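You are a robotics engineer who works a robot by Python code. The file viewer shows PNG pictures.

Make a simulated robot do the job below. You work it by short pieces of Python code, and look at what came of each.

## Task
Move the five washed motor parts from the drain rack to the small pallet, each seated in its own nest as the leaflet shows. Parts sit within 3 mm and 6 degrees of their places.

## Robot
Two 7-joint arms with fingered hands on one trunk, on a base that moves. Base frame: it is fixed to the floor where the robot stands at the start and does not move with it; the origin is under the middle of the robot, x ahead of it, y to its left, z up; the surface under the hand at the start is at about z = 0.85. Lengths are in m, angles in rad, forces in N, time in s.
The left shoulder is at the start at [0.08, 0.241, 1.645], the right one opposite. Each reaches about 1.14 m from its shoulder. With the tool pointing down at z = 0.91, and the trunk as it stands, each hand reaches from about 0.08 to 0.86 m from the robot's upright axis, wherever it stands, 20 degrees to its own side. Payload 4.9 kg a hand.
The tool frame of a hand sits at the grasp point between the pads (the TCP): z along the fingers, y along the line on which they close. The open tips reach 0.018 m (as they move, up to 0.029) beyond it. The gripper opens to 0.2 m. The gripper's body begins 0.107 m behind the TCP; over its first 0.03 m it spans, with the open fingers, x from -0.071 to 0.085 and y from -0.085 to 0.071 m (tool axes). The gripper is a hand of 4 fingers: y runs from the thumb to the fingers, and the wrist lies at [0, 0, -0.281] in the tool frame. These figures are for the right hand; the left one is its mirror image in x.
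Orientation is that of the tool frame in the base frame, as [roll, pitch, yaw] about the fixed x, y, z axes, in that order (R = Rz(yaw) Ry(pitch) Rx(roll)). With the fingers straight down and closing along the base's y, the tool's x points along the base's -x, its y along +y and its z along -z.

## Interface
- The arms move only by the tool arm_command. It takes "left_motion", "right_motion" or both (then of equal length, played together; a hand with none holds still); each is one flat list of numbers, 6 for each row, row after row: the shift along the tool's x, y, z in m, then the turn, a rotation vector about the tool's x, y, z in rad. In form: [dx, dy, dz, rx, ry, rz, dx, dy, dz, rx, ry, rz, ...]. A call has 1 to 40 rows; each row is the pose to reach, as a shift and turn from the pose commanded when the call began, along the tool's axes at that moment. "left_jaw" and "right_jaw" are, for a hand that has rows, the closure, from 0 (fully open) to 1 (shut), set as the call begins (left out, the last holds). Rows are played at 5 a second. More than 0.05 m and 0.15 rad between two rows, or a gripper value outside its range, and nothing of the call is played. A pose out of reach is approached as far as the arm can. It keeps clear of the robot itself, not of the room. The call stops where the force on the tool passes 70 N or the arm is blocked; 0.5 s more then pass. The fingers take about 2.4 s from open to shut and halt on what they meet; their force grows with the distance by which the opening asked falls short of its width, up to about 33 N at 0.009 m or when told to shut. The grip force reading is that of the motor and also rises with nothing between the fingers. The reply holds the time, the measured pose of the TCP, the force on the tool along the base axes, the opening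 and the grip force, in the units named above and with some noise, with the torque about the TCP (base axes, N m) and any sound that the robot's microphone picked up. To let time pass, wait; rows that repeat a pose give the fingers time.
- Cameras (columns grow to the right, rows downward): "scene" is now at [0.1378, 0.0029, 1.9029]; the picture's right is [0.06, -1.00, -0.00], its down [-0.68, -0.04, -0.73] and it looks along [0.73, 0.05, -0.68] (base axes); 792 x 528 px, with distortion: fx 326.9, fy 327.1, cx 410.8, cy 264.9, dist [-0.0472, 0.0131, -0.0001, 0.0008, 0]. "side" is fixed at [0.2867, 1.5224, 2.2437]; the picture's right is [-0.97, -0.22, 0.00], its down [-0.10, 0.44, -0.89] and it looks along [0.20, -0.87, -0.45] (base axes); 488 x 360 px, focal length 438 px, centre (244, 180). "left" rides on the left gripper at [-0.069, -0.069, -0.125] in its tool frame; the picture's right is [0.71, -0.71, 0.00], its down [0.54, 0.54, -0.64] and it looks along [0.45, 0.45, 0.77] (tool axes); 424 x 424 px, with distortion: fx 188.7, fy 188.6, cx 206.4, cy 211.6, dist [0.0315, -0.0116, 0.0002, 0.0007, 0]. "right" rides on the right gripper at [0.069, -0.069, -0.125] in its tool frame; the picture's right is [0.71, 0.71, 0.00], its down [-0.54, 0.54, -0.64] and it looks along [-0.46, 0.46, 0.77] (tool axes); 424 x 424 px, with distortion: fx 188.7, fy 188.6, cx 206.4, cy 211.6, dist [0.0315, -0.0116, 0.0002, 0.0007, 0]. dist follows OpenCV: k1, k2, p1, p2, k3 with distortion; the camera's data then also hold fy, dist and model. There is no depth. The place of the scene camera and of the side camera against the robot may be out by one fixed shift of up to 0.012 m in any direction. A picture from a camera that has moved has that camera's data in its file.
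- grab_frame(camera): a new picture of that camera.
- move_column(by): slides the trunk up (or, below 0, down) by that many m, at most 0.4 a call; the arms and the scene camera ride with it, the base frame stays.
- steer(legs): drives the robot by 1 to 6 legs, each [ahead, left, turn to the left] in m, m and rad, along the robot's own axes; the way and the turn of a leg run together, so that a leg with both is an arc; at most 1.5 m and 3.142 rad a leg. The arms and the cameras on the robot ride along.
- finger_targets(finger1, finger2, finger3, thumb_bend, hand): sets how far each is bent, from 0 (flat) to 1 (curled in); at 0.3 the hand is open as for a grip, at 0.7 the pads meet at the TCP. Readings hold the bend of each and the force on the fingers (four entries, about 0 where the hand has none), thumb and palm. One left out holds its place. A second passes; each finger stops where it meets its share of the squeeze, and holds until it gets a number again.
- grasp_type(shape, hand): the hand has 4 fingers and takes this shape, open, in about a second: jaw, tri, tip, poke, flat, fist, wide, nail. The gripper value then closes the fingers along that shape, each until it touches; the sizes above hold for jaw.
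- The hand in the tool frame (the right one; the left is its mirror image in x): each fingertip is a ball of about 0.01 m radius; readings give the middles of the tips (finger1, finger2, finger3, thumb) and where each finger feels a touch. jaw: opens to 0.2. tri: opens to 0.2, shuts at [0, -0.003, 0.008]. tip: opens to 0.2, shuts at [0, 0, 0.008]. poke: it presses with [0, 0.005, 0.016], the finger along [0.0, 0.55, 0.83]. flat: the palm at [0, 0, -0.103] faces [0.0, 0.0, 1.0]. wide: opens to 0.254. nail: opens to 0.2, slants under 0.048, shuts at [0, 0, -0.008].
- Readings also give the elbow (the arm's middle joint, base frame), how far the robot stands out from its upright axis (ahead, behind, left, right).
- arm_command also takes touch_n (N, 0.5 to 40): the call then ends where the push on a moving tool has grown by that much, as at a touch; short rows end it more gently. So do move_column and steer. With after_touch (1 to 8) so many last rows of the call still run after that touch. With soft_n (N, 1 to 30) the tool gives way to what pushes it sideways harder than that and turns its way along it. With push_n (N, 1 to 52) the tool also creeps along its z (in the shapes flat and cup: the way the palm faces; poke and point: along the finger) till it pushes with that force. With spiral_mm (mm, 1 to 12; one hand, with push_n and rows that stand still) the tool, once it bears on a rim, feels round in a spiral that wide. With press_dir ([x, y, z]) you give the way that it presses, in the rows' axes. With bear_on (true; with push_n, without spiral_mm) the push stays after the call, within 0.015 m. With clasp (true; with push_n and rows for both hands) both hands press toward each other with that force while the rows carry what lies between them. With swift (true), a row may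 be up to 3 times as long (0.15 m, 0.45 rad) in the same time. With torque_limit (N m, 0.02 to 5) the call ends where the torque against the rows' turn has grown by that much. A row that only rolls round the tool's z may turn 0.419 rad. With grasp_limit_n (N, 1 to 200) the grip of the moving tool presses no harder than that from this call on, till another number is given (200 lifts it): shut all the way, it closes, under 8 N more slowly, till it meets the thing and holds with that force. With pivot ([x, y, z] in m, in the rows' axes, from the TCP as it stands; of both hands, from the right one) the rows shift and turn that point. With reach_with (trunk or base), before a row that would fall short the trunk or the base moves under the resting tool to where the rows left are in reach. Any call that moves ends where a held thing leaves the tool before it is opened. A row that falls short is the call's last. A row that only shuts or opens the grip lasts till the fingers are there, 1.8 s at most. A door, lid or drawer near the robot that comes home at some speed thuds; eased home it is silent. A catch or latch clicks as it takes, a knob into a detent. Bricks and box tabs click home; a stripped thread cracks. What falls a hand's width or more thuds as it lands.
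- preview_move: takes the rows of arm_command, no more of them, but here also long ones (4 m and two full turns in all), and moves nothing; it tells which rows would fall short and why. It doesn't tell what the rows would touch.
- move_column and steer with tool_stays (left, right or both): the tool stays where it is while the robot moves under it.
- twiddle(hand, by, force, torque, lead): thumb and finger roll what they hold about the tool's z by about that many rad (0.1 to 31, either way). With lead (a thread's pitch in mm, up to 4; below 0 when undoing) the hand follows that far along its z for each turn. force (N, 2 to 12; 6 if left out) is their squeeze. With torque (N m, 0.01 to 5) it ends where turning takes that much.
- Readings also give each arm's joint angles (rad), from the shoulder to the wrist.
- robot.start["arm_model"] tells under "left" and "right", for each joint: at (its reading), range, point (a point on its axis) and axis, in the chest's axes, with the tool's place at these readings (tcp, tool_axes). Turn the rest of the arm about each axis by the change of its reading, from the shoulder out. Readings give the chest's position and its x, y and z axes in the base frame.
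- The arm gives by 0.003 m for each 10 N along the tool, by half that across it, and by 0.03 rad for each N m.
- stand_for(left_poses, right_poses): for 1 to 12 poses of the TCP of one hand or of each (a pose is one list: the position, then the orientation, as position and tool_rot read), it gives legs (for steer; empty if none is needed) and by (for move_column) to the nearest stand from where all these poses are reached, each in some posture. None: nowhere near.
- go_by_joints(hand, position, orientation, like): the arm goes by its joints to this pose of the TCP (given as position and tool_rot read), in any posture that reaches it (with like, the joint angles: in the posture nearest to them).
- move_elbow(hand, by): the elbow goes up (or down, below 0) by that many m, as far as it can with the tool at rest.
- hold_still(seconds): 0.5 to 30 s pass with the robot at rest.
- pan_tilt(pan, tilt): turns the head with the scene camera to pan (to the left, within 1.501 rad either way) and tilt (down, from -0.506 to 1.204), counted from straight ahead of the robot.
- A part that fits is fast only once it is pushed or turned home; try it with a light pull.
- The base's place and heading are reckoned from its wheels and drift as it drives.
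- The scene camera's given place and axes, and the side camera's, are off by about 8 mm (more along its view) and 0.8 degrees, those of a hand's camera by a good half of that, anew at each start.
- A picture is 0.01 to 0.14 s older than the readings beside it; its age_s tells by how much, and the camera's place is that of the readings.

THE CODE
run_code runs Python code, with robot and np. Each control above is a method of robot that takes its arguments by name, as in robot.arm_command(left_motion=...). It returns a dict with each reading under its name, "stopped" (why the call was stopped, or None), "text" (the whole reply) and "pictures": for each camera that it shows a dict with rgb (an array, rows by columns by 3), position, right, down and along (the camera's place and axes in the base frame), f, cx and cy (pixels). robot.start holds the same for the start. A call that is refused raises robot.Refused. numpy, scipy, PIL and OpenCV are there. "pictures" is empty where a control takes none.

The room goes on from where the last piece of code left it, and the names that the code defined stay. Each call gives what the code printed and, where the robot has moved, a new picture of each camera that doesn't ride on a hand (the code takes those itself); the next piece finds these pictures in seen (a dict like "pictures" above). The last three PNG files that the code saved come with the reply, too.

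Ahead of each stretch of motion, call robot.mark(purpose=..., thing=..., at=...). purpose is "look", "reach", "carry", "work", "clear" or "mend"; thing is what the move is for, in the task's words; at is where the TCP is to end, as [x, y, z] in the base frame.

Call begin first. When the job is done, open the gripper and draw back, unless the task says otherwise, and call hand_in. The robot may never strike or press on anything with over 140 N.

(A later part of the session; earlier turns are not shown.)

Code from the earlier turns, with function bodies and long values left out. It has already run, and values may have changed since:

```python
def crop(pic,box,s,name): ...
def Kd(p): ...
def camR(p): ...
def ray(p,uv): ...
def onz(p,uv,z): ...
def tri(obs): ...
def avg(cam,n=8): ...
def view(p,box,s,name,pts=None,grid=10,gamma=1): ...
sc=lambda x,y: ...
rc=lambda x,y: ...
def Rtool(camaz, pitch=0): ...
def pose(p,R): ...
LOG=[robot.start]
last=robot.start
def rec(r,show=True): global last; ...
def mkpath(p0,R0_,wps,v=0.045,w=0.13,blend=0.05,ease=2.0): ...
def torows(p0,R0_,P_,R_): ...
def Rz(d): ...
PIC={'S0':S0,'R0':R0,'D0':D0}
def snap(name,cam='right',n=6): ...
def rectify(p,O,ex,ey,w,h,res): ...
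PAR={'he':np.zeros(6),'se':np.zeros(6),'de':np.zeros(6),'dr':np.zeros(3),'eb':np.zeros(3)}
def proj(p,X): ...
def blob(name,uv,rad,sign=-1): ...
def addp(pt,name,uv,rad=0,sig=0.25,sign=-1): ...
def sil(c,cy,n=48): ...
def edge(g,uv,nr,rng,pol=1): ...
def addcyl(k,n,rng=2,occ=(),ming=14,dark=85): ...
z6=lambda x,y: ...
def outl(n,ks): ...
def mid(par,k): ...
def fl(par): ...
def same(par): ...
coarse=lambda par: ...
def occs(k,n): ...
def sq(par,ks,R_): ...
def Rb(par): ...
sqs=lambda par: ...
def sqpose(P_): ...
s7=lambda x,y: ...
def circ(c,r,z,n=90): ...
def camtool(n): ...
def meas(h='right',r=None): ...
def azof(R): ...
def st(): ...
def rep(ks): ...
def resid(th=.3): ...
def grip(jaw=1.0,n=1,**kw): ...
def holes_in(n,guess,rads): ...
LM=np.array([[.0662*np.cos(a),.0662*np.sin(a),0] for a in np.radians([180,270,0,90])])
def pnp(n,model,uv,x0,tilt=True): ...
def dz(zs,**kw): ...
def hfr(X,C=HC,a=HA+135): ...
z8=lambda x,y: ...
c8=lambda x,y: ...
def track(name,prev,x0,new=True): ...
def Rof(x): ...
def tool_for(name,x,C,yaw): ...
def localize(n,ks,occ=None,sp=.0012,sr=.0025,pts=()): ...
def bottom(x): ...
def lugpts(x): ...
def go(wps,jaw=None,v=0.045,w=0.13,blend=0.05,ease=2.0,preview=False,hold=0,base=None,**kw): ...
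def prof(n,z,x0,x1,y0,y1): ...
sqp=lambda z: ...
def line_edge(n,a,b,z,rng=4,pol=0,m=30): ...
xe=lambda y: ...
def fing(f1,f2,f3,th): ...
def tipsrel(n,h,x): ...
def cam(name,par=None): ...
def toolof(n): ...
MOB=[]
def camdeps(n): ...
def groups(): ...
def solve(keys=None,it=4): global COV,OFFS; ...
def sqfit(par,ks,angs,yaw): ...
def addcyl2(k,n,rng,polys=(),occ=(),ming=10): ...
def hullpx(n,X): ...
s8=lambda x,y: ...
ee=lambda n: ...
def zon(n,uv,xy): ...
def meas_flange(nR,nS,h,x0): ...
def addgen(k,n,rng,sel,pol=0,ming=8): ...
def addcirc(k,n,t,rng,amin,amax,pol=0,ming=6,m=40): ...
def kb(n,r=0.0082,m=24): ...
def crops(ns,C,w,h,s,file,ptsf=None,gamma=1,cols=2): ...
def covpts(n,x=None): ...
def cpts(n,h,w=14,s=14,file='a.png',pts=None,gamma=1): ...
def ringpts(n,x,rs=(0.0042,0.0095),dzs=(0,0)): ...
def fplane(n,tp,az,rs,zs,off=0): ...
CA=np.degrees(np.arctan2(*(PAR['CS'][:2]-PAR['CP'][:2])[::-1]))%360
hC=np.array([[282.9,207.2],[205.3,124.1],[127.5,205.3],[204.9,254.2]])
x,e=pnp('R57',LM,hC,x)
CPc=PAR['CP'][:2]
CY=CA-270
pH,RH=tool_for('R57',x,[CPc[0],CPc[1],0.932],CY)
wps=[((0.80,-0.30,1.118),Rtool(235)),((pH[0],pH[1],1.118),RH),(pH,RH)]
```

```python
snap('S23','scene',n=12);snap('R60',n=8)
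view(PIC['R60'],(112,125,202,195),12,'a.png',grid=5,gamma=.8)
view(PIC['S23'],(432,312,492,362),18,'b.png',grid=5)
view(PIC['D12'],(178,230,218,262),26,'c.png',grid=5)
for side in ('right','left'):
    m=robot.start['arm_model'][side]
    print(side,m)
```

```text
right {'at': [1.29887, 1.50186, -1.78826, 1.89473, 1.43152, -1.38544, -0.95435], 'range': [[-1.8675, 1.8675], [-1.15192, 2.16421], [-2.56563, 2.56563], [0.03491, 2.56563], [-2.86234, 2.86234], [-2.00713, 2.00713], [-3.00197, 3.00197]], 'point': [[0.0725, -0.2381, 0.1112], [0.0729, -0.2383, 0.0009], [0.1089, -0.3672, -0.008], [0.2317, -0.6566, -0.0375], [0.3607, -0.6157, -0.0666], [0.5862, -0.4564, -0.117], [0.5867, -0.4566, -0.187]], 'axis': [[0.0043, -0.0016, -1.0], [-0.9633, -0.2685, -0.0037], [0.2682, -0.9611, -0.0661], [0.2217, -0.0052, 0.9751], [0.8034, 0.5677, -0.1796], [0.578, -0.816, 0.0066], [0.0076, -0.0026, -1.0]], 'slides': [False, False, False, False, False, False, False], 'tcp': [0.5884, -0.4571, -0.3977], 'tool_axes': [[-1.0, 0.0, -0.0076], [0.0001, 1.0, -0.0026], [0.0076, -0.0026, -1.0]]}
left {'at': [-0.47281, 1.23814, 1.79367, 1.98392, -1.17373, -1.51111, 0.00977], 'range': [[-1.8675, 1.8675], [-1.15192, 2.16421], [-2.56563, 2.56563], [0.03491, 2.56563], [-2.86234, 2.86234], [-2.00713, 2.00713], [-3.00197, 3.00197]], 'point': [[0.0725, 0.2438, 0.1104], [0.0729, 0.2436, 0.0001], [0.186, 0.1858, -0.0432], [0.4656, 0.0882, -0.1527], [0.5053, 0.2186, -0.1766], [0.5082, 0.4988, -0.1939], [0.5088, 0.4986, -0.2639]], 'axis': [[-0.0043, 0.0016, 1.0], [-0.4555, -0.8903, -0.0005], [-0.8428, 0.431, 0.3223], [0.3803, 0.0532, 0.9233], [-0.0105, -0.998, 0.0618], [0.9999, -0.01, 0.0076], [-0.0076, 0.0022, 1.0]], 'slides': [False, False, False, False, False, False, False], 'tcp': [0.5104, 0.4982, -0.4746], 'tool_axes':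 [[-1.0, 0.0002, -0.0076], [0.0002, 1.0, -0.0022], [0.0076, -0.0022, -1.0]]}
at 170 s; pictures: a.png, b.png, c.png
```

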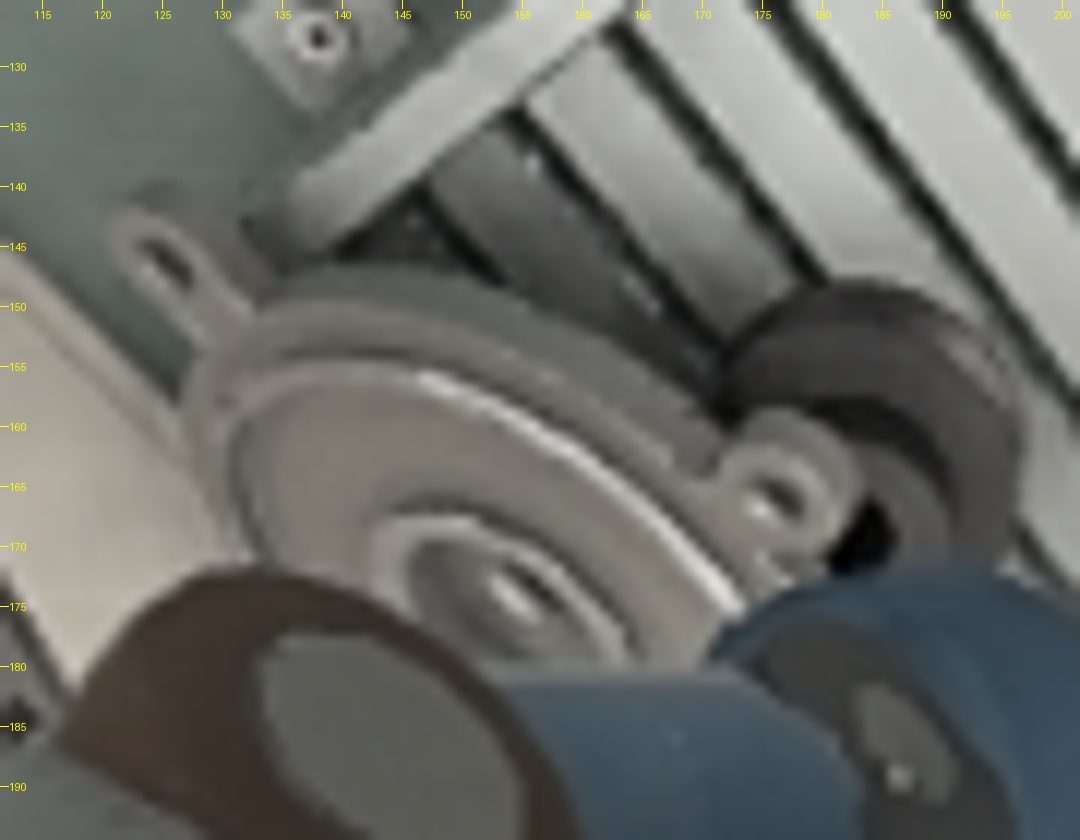

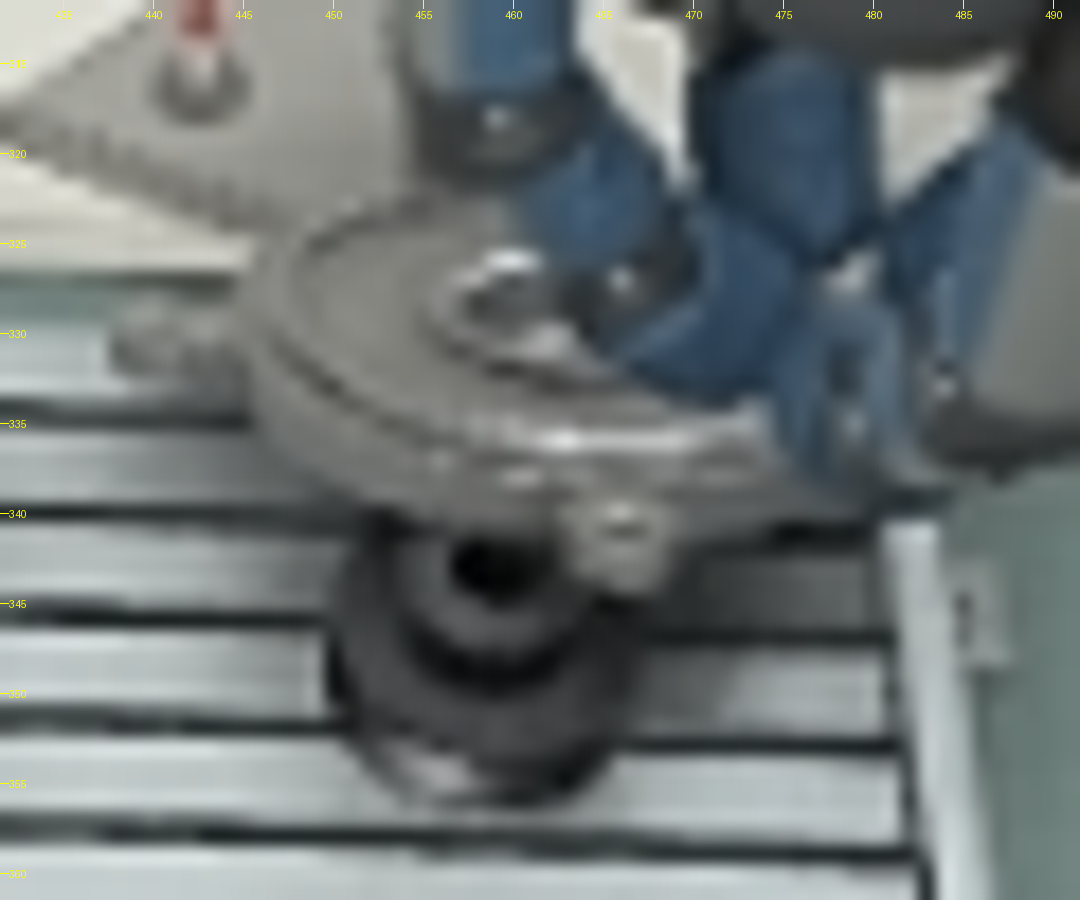

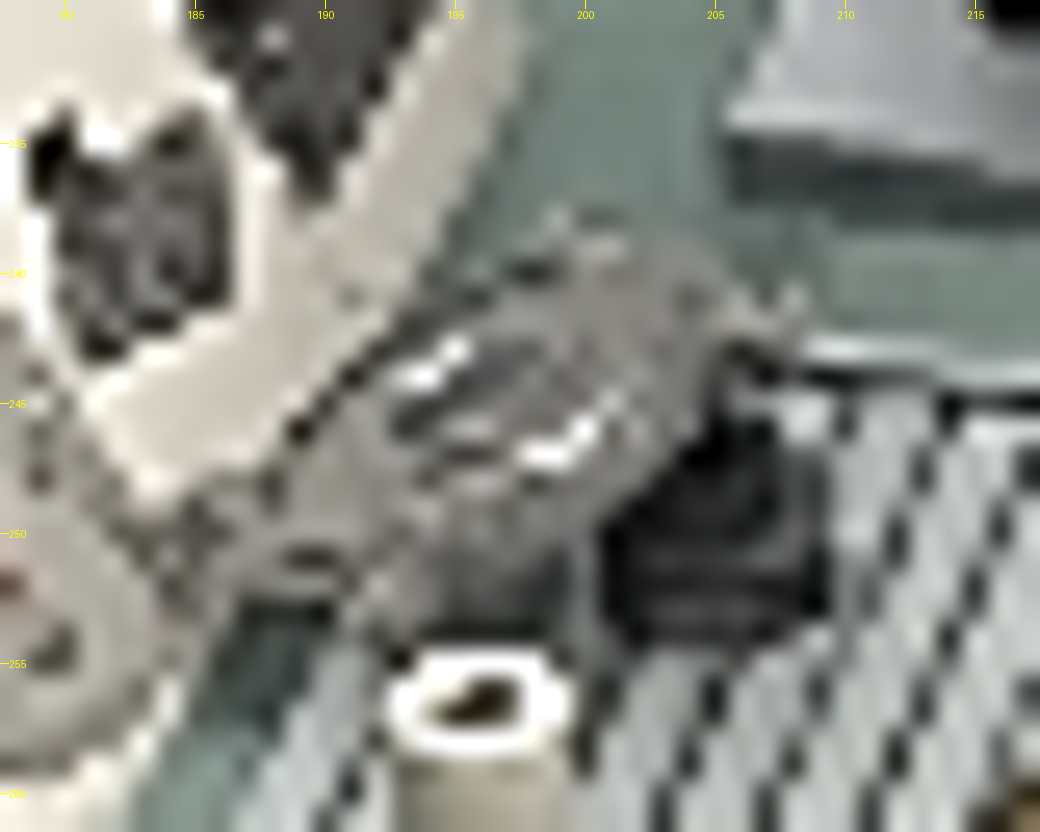

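```python
for c in ['CP','CS','PD']: addcyl2(c,'S23',1.3)
camdeps('S23');camdeps('R60')
PAR['xu']=np.array([0.94,-0.24,0.91,np.radians(10),0,0.45])
M0=np.r_[LM,[[0,0,-0.006]]]
MOB.append(('xu','R60',M0[[0,1]],np.array([[175.6,166.3],[125.2,146.5]]),.4))
MOB.append(('xu','R60',M0[[4]],np.array([[155.5,174.3]]),1.5))
MOB.append(('xu','S23',M0[[0,3]],np.array([[466,340.4],[439.7,329.9]]),.4))
sd=solve(['xu','@S23'],6);x=PAR['xu'];print(x,np.degrees(x[3:]),sd['xu']);print(LM@Rof(x).T+x[:3],Rof(x)[:,2])
def covu(n,x=None):
    x=PAR['xu'] if x is None else x
    a=np.linspace(0,2*np.pi,72);c=np.c_[np.cos(a),np.sin(a),0*a]
    M=np.r_[c*0.054,c*0.054+[0,0,-0.008],LM,np.zeros((1,3)),c[::2]*0.022+[0,0,0.006]]
    return proj(cam(n),M@Rof(x).T+x[:3])
view(PIC['R60'],(112,125,202,195),12,'a.png',grid=5,gamma=.8,pts=covu('R60'))
view(PIC['S23'],(432,312,492,362),18,'b.png',grid=5,pts=covu('S23'))
view(PIC['D12'],(178,230,218,262),26,'c.png',grid=5,pts=covu('D12'))
```

```text
rms 0.224 n=176
[ 0.935  -0.237   0.9096  0.0505 -0.0154  0.4989] [ 2.8926 -0.8808 28.5849] [0.0015 0.0006 0.0023 0.0125 0.0146 0.0158]
[[ 0.8769 -0.2401  0.9413]
 [ 0.9382 -0.3031  0.909 ]
 [ 0.993  -0.2339  0.8779]
 [ 0.9318 -0.1709  0.9102]] [0.4784 0.0147 0.878 ]
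at 170 s; pictures: a.png, b.png, c.png
```

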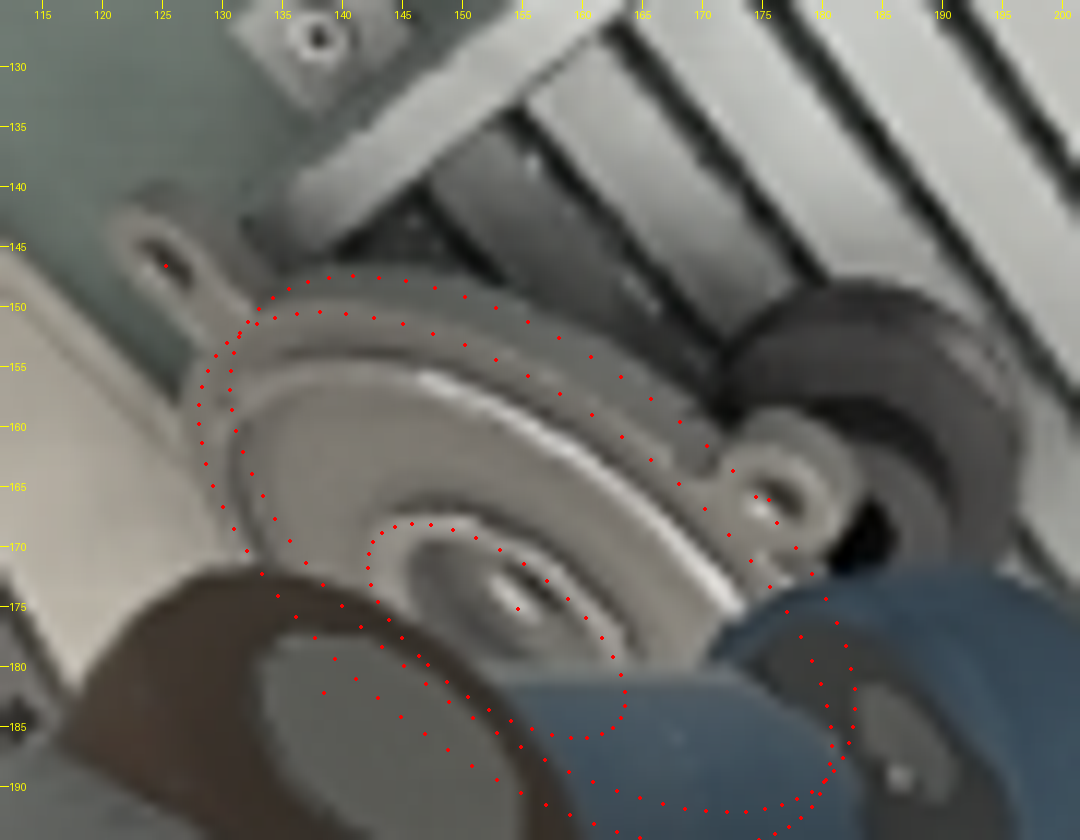

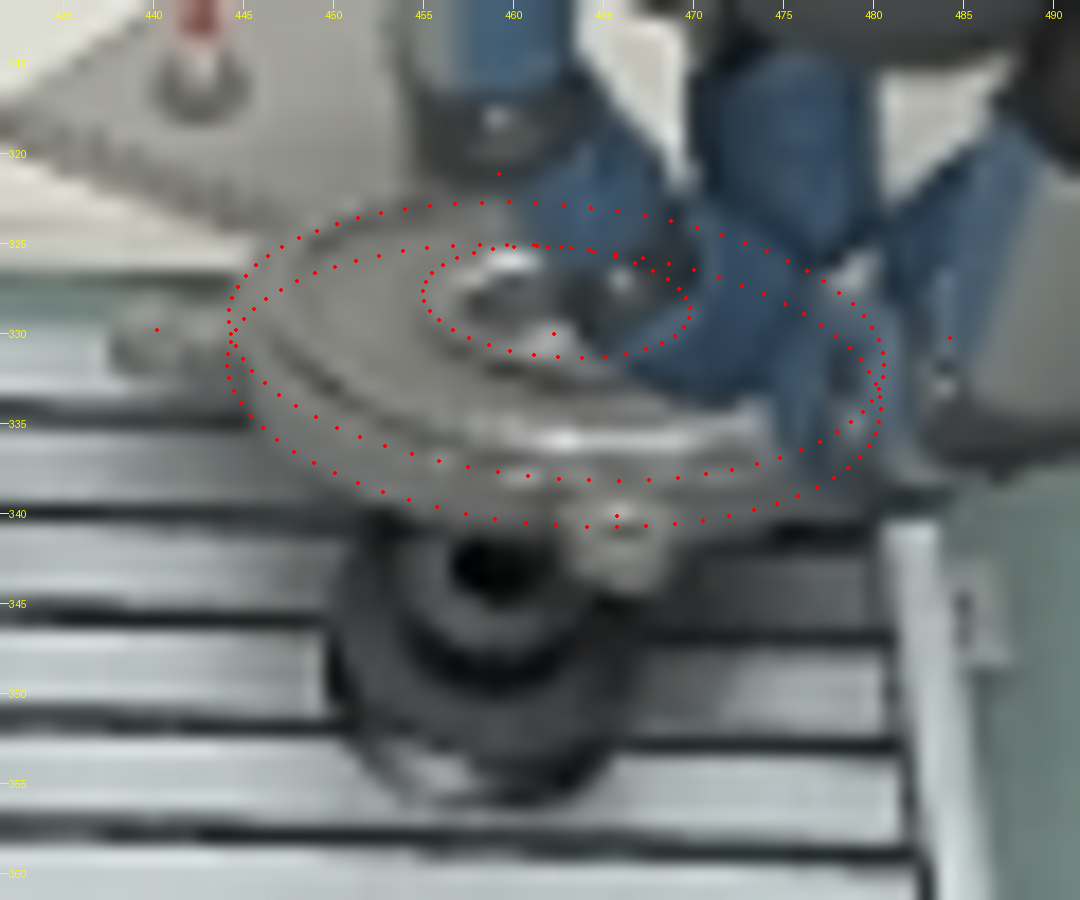

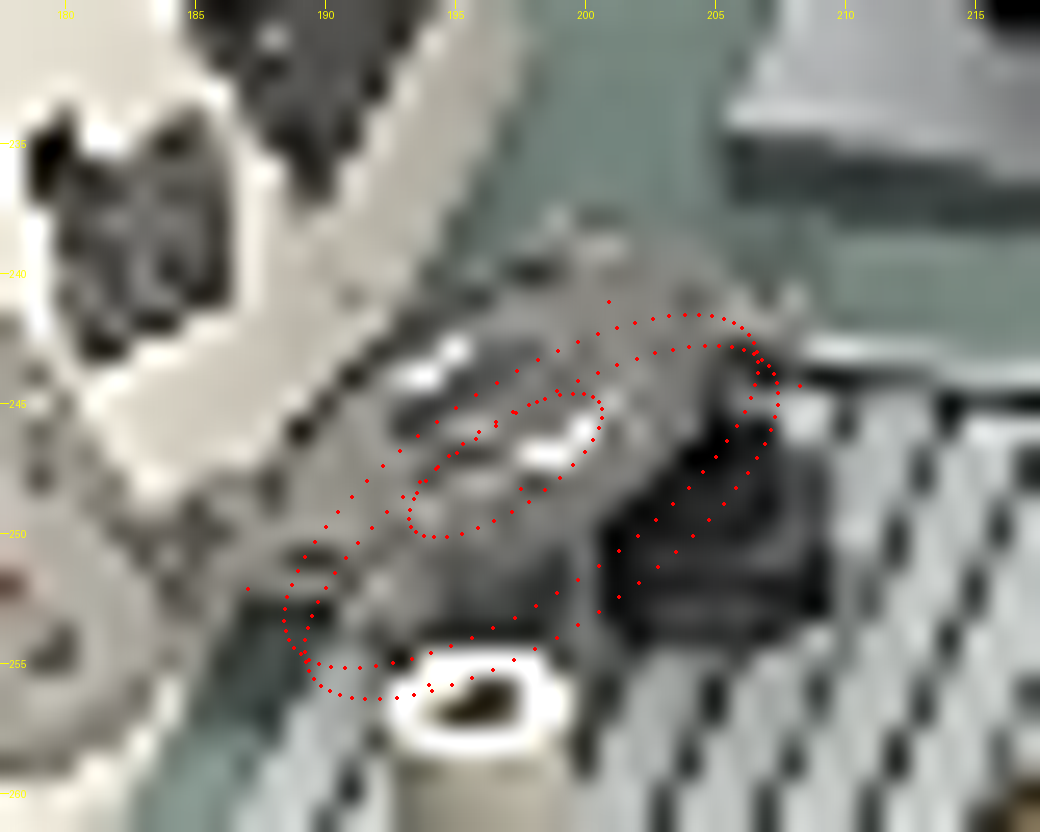

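```python
for n in ['R45','R46']:
    tp,tR=toolof(n);print(n,tR.T@(PAR['x'+n][:3]-tp),PIC[n]['r']['right_shape'],PIC[n]['r']['right_fingertips'],PIC[n]['r']['right_finger forces'],PIC[n]['r']['right_wrist_force'])
for r in LOG[-32:]:
    print(r['t'],r['right_shape'],r['right_position'],r['right_width'],r['right_grip_force'],r['right_finger forces'][:5],r['right_wrist_force'],[t[2] for t in r['right_fingertips']], r['right_bend'])
view(PIC['R44'],(0,0,424,424),2.2,'a.png',grid=20)
print(robot.start['text'][:200])
```

```text
R45 [-0.0296  0.0192  0.003 ] jaw [[0.0404, 0.0002, 0.0113], [-0.0001, 0.0915, 0.0068], [-0.1008, -0.0011, 0.0093], [0.0003, -0.0515, 0.0085]] [16.4, 19.0, 17.5, 0.0, 20.5, 0.0] [-0.6, -0.2, -4.7]
R46 [-0.0294  0.0192  0.0025] jaw [[0.0389, -0.0003, 0.0109], [-0.0001, 0.0915, 0.0068], [-0.1008, -0.0008, 0.0082], [-0.0002, -0.0525, 0.0072]] [17.8, 19.4, 17.7, 0.0, 21.6, 0.1] [-0.6, 0.5, -2.8]
94.0 jaw [0.7567, -0.1331, 0.9275] 0.1904 0.0 [0.0, 0.0, 0.0, 0.0, 0.0] [-1.5, 0.4, -1.0] [0.0083, 0.0092, 0.0073, 0.0094] [0.3, 0.31, 0.29, 0.32]
96.7 jaw [0.7547, -0.1356, 0.9283] 0.057 0.2 [0.0, 0.0, 0.0, 0.1, 0.0] [0.3, 0.1, -0.5] [0.0069, 0.0071, 0.0067, 0.0075] [0.61, 0.61, 0.61, 0.57]
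98.1 jaw [0.7523, -0.1347, 0.9197] 0.0493 0.1 [0.0, 0.7, 0.6, 0.1, 0.2] [-0.4, 0.2, 1.4] [0.0077, 0.0087, 0.0075, 0.0089] [0.6, 0.6, 0.6, 0.6]
100.9 jaw [0.6464, -0.1351, 0.919] 0.0492 0.1 [1.4, 0.9, 4.0, 0.1, 0.6] [2.9, -1.1, 4.9] [0.0077, 0.008, 0.0075, 0.0084] [0.6, 0.6, 0.6, 0.6]
102.2 jaw [0.6189, -0.1339, 0.9352] 0.0488 0.0 [0.1, 0.0, 0.0, 0.0, 0.0] [-0.6, -0.6, -0.5] [0.0077, 0.008, 0.0082, 0.0084] [0.6, 0.6, 0.6, 0.6]
103.5 fingers [0.6189, -0.1339, 0.9353] 0.0819 0.0 [0.0, 0.0, 0.0, 0.0, 0.0] [-0.3, 1.3, 0.0] [0.0085, 0.0092, 0.011, 0.0097] [0.53, 0.43, 0.37, 0.42]
104.6 fingers [0.6201, -0.1346, 0.9199] 0.082 0.0 [0.1, 0.0, 0.0, 0.1, 0.0] [-1.1, 1.0, 0.1] [0.0085, 0.0076, 0.0071, 0.0097] [0.53, 0.41, 0.29, 0.42]
107.0 fingers [0.6193, -0.1339, 0.8996] 0.082 1.5 [0.0, 0.0, 2.2, 0.0, 0.0] [0.4, -1.0, 2.1] [0.0085, 0.0076, 0.008, 0.0097] [0.53, 0.41, 0.29, 0.41]
108.5 fingers [0.6198, -0.134, 0.9017] 0.082 1.2 [0.0, 0.0, 2.0, 0.0, 0.0] [0.8, 0.7, 2.0] [0.0085, 0.0076, 0.008, 0.0097] [0.53, 0.41, 0.29, 0.41]
109.7 fingers [0.6186, -0.1351, 0.9013] 0.0592 13.5 [2.2, 11.1, 1.3, 0.0, 12.9] [-0.5, -1.5, 0.5] [0.0131, 0.0083, 0.0067, 0.0084] [0.55, 0.4, 0.3, 0.5]
110.5 fingers [0.6189, -0.1348, 0.9016] 0.0551 14.9 [2.0, 11.3, 2.8, 0.0, 13.0] [-0.1, -0.7, -0.2] [0.0127, 0.0073, 0.0075, 0.0092] [0.55, 0.38, 0.32, 0.53]
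111.2 fingers [0.6187, -0.1346, 0.9014] 0.0567 8.3 [1.7, 6.7, 2.7, 0.0, 5.6] [-0.9, -0.4, 0.2] [0.0128, 0.0083, 0.0078, 0.008] [0.55, 0.39, 0.31, 0.51]
112.2 fingers [0.6199, -0.1353, 0.9014] 0.0532 15.8 [3.8, 10.7, 4.5, 0.1, 12.5] [0.8, -0.4, 0.6] [0.0106, 0.0069, 0.0081, 0.0073] [0.56, 0.37, 0.33, 0.53]
113.4 fingers [0.6198, -0.1353, 0.9014] 0.0531 15.9 [3.7, 10.9, 4.4, 0.0, 12.5] [1.6, -0.9, 2.3] [0.0106, 0.0069, 0.0081, 0.0073] [0.56, 0.37, 0.33, 0.53]
114.3 jaw [0.62, -0.1351, 0.9017] 0.1091 20.0 [19.9, 19.8, 20.0, 0.0, 19.2] [1.8, 0.2, 2.3] [0.0096, 0.0066, 0.0081, 0.0085] [0.57, 0.38, 0.33, 0.53]
115.6 jaw [0.6171, -0.1347, 0.9131] 0.1094 20.3 [19.9, 19.9, 19.0, 0.0, 20.0] [-0.2, 1.1, -4.4] [0.0096, 0.0068, 0.0093, 0.0085] [0.57, 0.38, 0.33, 0.53]
122.2 jaw [0.8365, -0.7452, 0.926] 0.109 20.1 [16.4, 18.9, 17.5, 0.0, 20.6] [-0.2, 1.5, -4.5] [0.0113, 0.0068, 0.0093, 0.0085] [0.57, 0.38, 0.33, 0.53]
123.2 jaw [0.8348, -0.7465, 0.9164] 0.109 20.1 [16.4, 19.0, 17.5, 0.0, 20.5] [-0.6, -0.2, -4.7] [0.0113, 0.0068, 0.0093, 0.0085] [0.57, 0.38, 0.33, 0.53]
125.7 jaw [0.8348, -0.7461, 0.9008] 0.1088 20.1 [17.8, 19.4, 17.7, 0.0, 21.6] [-0.6, 0.5, -2.8] [0.0109, 0.0068, 0.0082, 0.0072] [0.58, 0.38, 0.33, 0.52]
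127.0 fingers [0.8344, -0.7462, 0.9005] 0.0677 0.0 [0.1, 0.0, 0.1, 0.0, 0.0] [0.0, 0.7, 0.1] [0.0096, 0.0082, 0.0069, 0.0081] [0.52, 0.34, 0.29, 0.48]
132.5 jaw [0.8884, -0.1063, 1.0736] 0.1907 0.0 [0.0, 0.1, 0.0, 0.0, 0.0] [0.0, -0.4, 0.7] [0.0079, 0.0078, 0.007, 0.0083] [0.32, 0.32, 0.32, 0.32]
135.8 jaw [0.8886, -0.1049, 1.0031] 0.0786 0.0 [0.0, 0.1, 0.0, 0.0, 0.1] [0.0, 0.0, 0.0] [0.0077, 0.008, 0.0077, 0.0073] [0.54, 0.54, 0.54, 0.54]
138.3 jaw [0.8878, -0.1051, 1.0023] 0.0457 32.9 [28.6, 29.8, 30.1, 0.0, 29.9] [0.4, 0.2, -0.2] [0.008, 0.0067, 0.0081, 0.007] [0.63, 0.61, 0.6, 0.61]
141.8 jaw [0.8868, -0.1045, 1.0878] 0.0456 33.3 [27.5, 31.5, 31.4, 0.0, 27.5] [0.2, 0.4, -12.2] [0.008, 0.0083, 0.0076, 0.0075] [0.63, 0.61, 0.6, 0.61]
146.6 jaw [0.6779, -0.5859, 1.0455] 0.0456 33.1 [25.6, 32.7, 32.6, 0.0, 25.5] [-0.3, 0.6, -11.6] [0.008, 0.0083, 0.0079, 0.0075] [0.63, 0.61, 0.6, 0.61]
151.2 jaw [0.6802, -0.5839, 0.9842] 0.0454 33.5 [24.5, 32.9, 33.4, 0.0, 23.6] [-0.1, -1.6, -8.6] [0.008, 0.0083, 0.0079, 0.0075] [0.63, 0.61, 0.6, 0.61]
153.5 jaw [0.6787, -0.5845, 1.1176] 0.1385 0.0 [0.0, 0.0, 0.0, 0.1, 0.1] [-0.6, 0.0, -0.1] [0.0074, 0.0074, 0.0079, 0.0077] [0.42, 0.42, 0.42, 0.43]
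158.4 jaw [0.8757, 0.0255, 0.9768] 0.1385 0.1 [0.1, 0.0, 0.0, 0.0, 0.1] [0.2, -0.5, 0.6] [0.0074, 0.0074, 0.0079, 0.0077] [0.42, 0.42, 0.42, 0.43]
161.0 jaw [0.8759, 0.0252, 0.9317] 0.129 0.2 [0.1, 0.0, 0.0, 0.0, 0.1] [0.4, 0.3, 0.3] [0.0085, 0.0083, 0.0084, 0.0084] [0.44, 0.44, 0.44, 0.44]
163.4 jaw [0.8757, 0.0248, 0.932] 0.1039 20.6 [17.2, 17.0, 17.7, 0.0, 17.8] [1.0, 0.1, -0.6] [0.0075, 0.008, 0.0075, 0.0077] [0.5, 0.5, 0.49, 0.49]
166.1 jaw [0.8775, 0.026, 0.9824] 0.1039 20.1 [16.5, 17.4, 17.8, 0.1, 17.7] [-0.7, -0.9, -2.3] [0.0078, 0.008, 0.0075, 0.0077] [0.5, 0.5, 0.49, 0.49]
168.6 jaw [0.8146, -0.2457, 1.0919] 0.0533 20.0 [0.1, 0.1, 0.1, 0.1, 0.1] [0.8, 0.1, 0.3] [-0.0026, -0.0035, -0.0029, 0.0002] [0.72, 0.72, 0.71, 0.61]
t: 0.0
left_position: [0.5203, 0.4945, 1.1676]
left_tool_rot: [3.14, -0.001, -3.141]
left_wrist_force: [-0.3, 0.1, -0.2]
left_moment: [-0.01, -0.05, 0.0]
left_width: 0.1998
left_grip_force: 0.1
left_s
at 170 s; pictures: a.png
```

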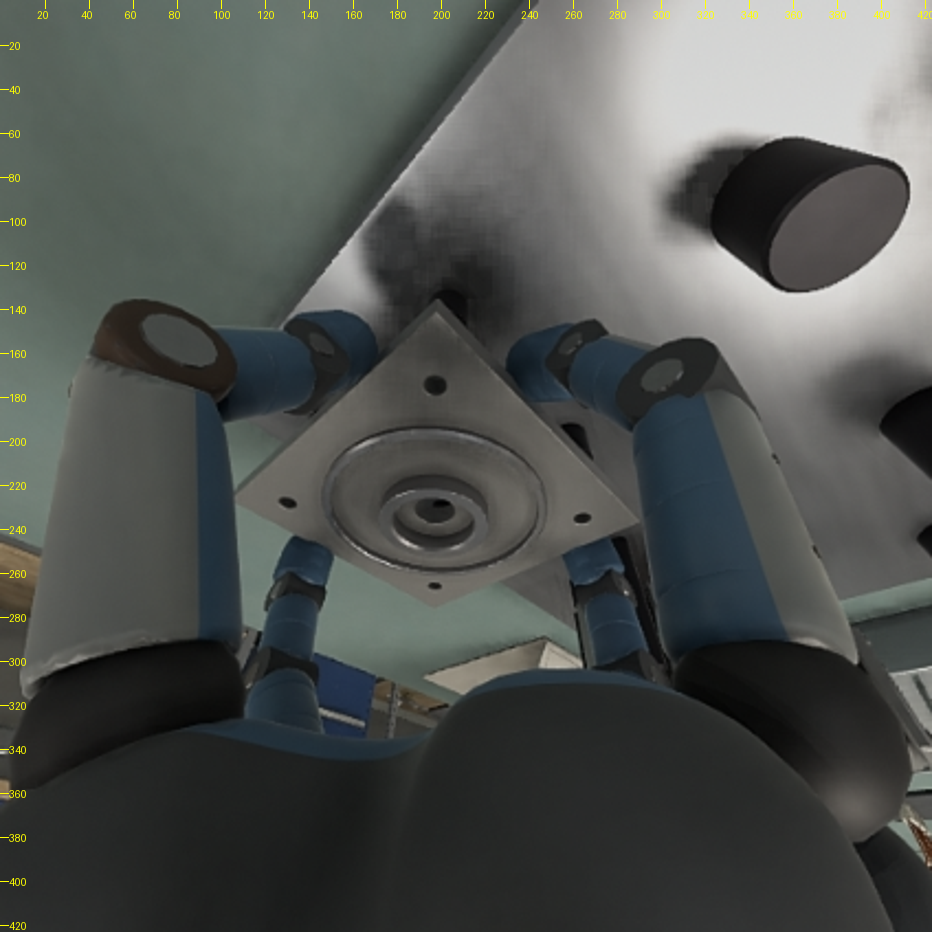

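```python
for r in LOG:
    if r['right_shape'] in('nail','tip','tri'): print(r['t'],r['right_shape'],r['right_width'],r['right_fingertips'],r['right_bend'])
X,e=tri([(cam('R60'),(183.2,169.3)),(cam('S23'),(459.1,342.9))]);print('pulley bore',X,e)
PAR['PB']=np.array([X[0],X[1],0.022,0.889,0.910]);PAR['PH']=np.array([X[0],X[1],0.012,0.910,X[2]])
view(PIC['R60'],(150,135,210,185),16,'a.png',grid=5,gamma=.7,pts=outl('R60',['PB','PH']))
view(PIC['R51'],(105,100,160,152),16,'b.png',grid=5,gamma=.7,pts=outl('R51',['PB','PH']))
x57,e=pnp('R57',LM,hC,np.array([0.8752,0.0236,0.9824,-0.479,0,0]))
a=np.linspace(0,2*np.pi,120);c=np.c_[np.cos(a),np.sin(a),0*a]
M=np.r_[c*0.054,c*0.054+[0,0,-0.008]]
view(PIC['R57'],(200,125,300,220),10,'c.png',grid=5,gamma=.7,pts=np.r_[ringpts('R57',x57,(0.0087,0.0087),(0,-0.008)),proj(cam('R57'),M@Rof(x57).T+x57[:3])])
```

```text
82.2 nail 0.1914 [[0.1365, 0.0, -0.0065], [0.0005, 0.1094, 0.0083], [-0.1369, 0.0, -0.0061], [-0.0004, -0.1093, 0.0084]] [0.11, 0.3, 0.11, 0.32]
85.5 nail 0.054 [[0.1452, 0.0, -0.0117], [-0.0003, 0.0362, -0.0037], [-0.1446, 0.0002, -0.0108], [0.0001, -0.0368, -0.0034]] [0.0, 0.62, 0.0, 0.54]
86.8 nail 0.0532 [[0.1461, 0.0004, -0.0129], [0.0004, 0.0383, -0.0026], [-0.1446, 0.0002, -0.0108], [-0.0002, -0.0376, -0.0018]] [0.0, 0.62, 0.0, 0.54]
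88.5 nail 0.0545 [[0.1461, 0.0004, -0.0129], [0.0005, 0.036, -0.0032], [-0.1446, 0.0002, -0.0108], [-0.0001, -0.0368, -0.0038]] [0.0, 0.62, 0.0, 0.53]
90.2 nail 0.0437 [[0.1358, -0.0004, -0.0041], [0.0006, 0.0286, -0.0087], [-0.1351, 0.0005, -0.0038], [0.0, -0.0327, -0.0078]] [0.11, 0.68, 0.12, 0.56]
91.8 nail 0.0439 [[0.1389, 0.0, -0.007], [0.0006, 0.0286, -0.0087], [-0.1324, 0.0001, -0.0042], [-0.0004, -0.0326, -0.0091]] [0.0, 0.69, 0.14, 0.55]
93.1 nail 0.0495 [[0.1437, -0.0002, -0.0111], [0.0002, 0.0341, -0.0072], [-0.1417, 0.0001, -0.0084], [0.0004, -0.0347, -0.0064]] [0.0, 0.64, 0.0, 0.55]
pulley bore [ 0.8767 -0.2232  0.9263] [array([-0.0967,  0.2425]), array([0.0673, 0.1467])]
at 170 s; pictures: a.png, b.png, c.png
```

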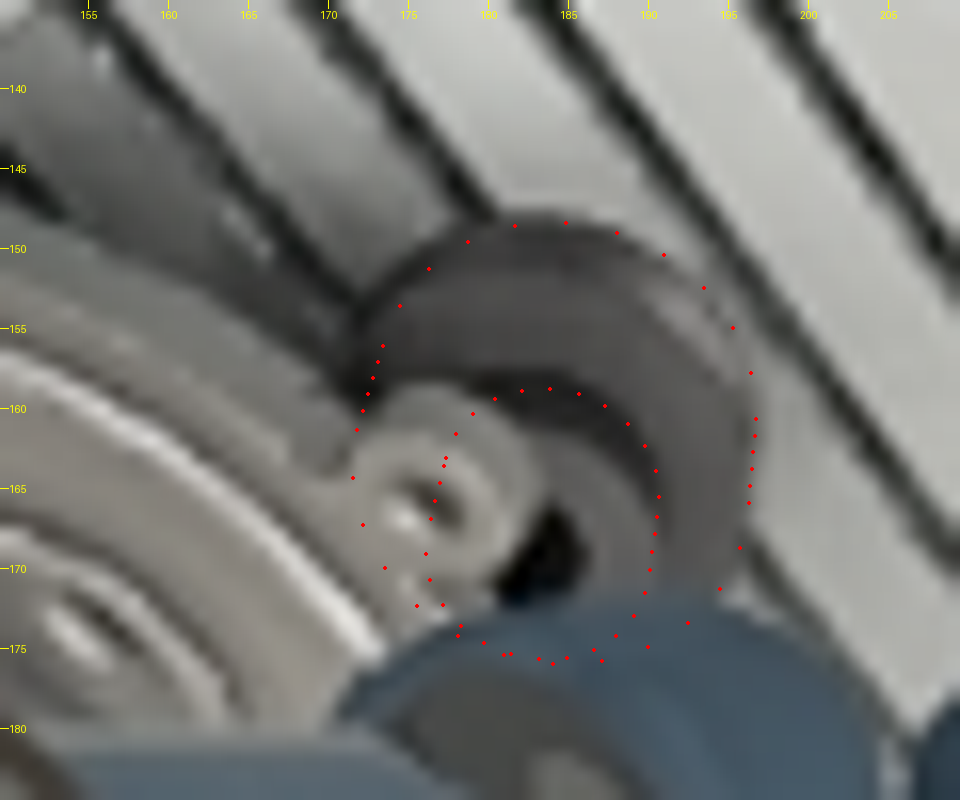

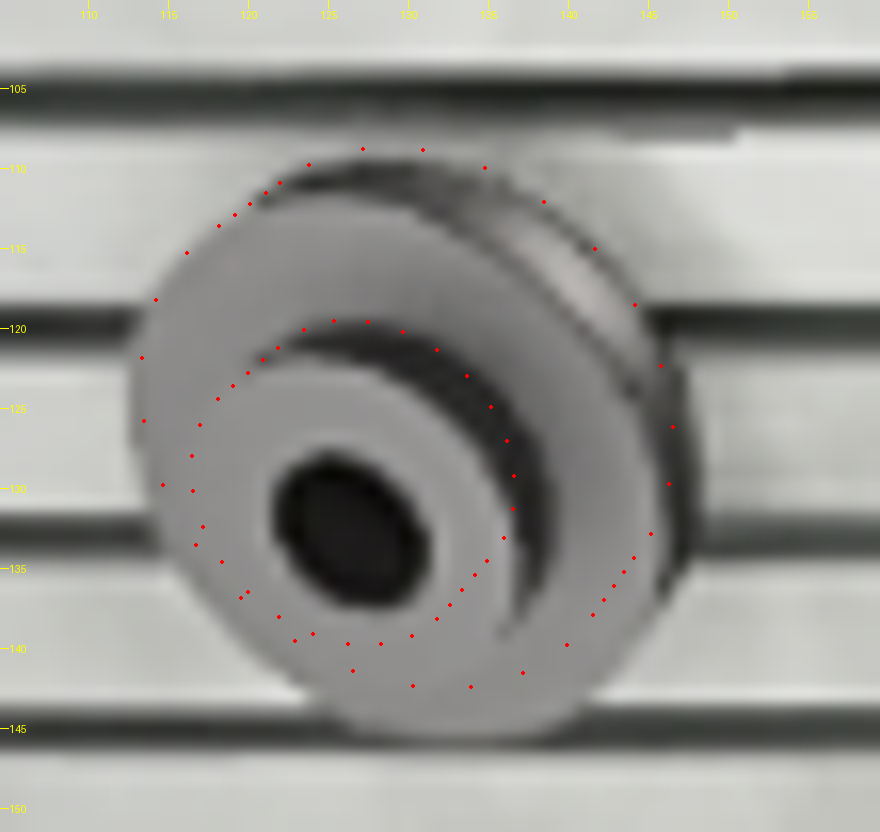

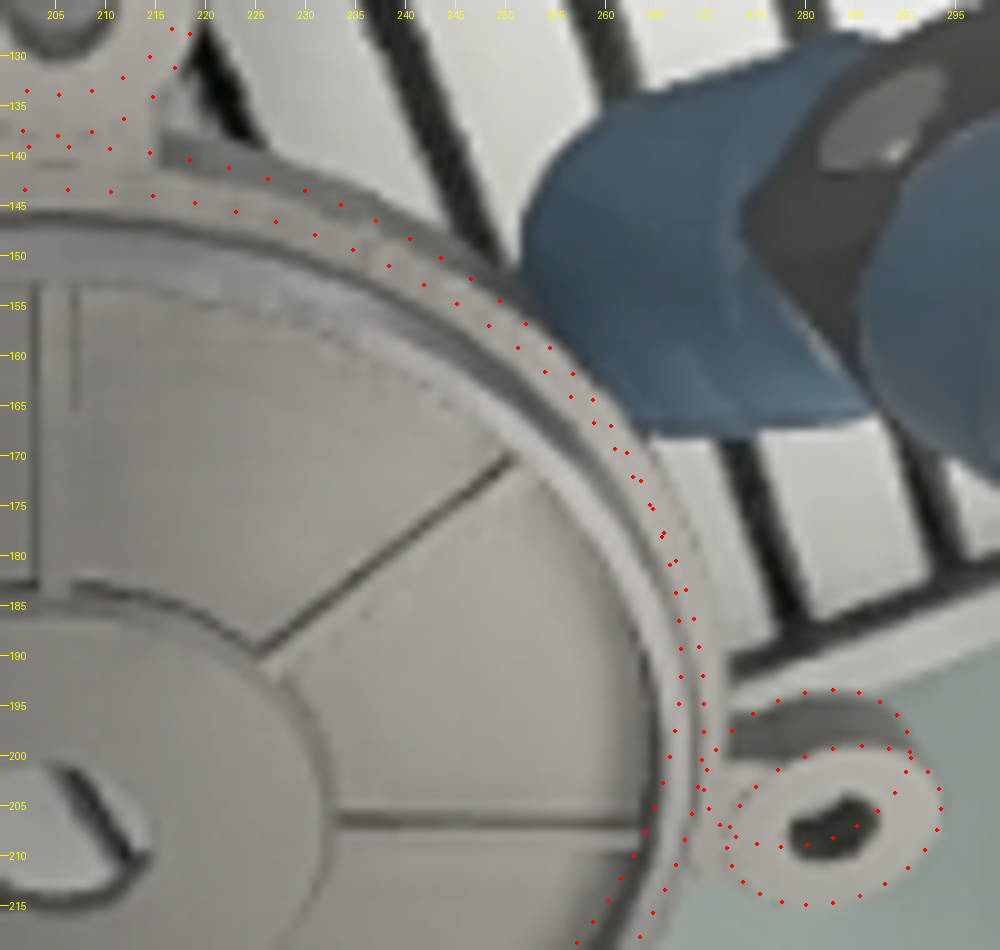

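```python
b51=blob('R51',(126.3,132.6),7);b16=blob('S16',(458.7,344.2),3);b23=blob('S23',(459.1,342.9),3);b48=blob('R48',(125,136),7);print(b51,b16,b23,b48)
X0,e=tri([(cam('R51'),b51),(cam('S16'),b16),(cam('R48'),b48)]);print('before',X0,e)
print('now',onz(cam('S23'),b23[None],X0[2]),onz(cam('R60'),np.array([[183.2,169.3]]),X0[2]))
PAR['PB']=np.array([X0[0],X0[1],0.0235,0.889,0.909]);PAR['PH']=np.array([X0[0],X0[1],0.0135,0.909,X0[2]])
view(PIC['R51'],(105,100,160,152),16,'b.png',grid=5,gamma=.7,pts=outl('R51',['PB','PH']))
view(PIC['R60'],(150,135,210,185),16,'a.png',grid=5,gamma=.7,pts=outl('R60',['PB','PH']))
crops(['R25','R28','R34','R37'],X0-[0,0,.015],26,22,12,'c.png',lambda n:outl(n,['PB','PH']),gamma=.7)
```

```text
[126.4257 132.7576] [459.2363 344.6583] [458.9372 343.2151] [125.1772 136.4325]
before [ 0.8805 -0.2239  0.9194] [array([ 0.4142, -0.1628]), array([-0.0411,  0.0595]), array([-0.5035,  0.2921])]
now [[ 0.8809 -0.2234  0.9194]] [[ 0.8791 -0.2209  0.9194]]
at 170 s; pictures: a.png, t.png, c.png
```

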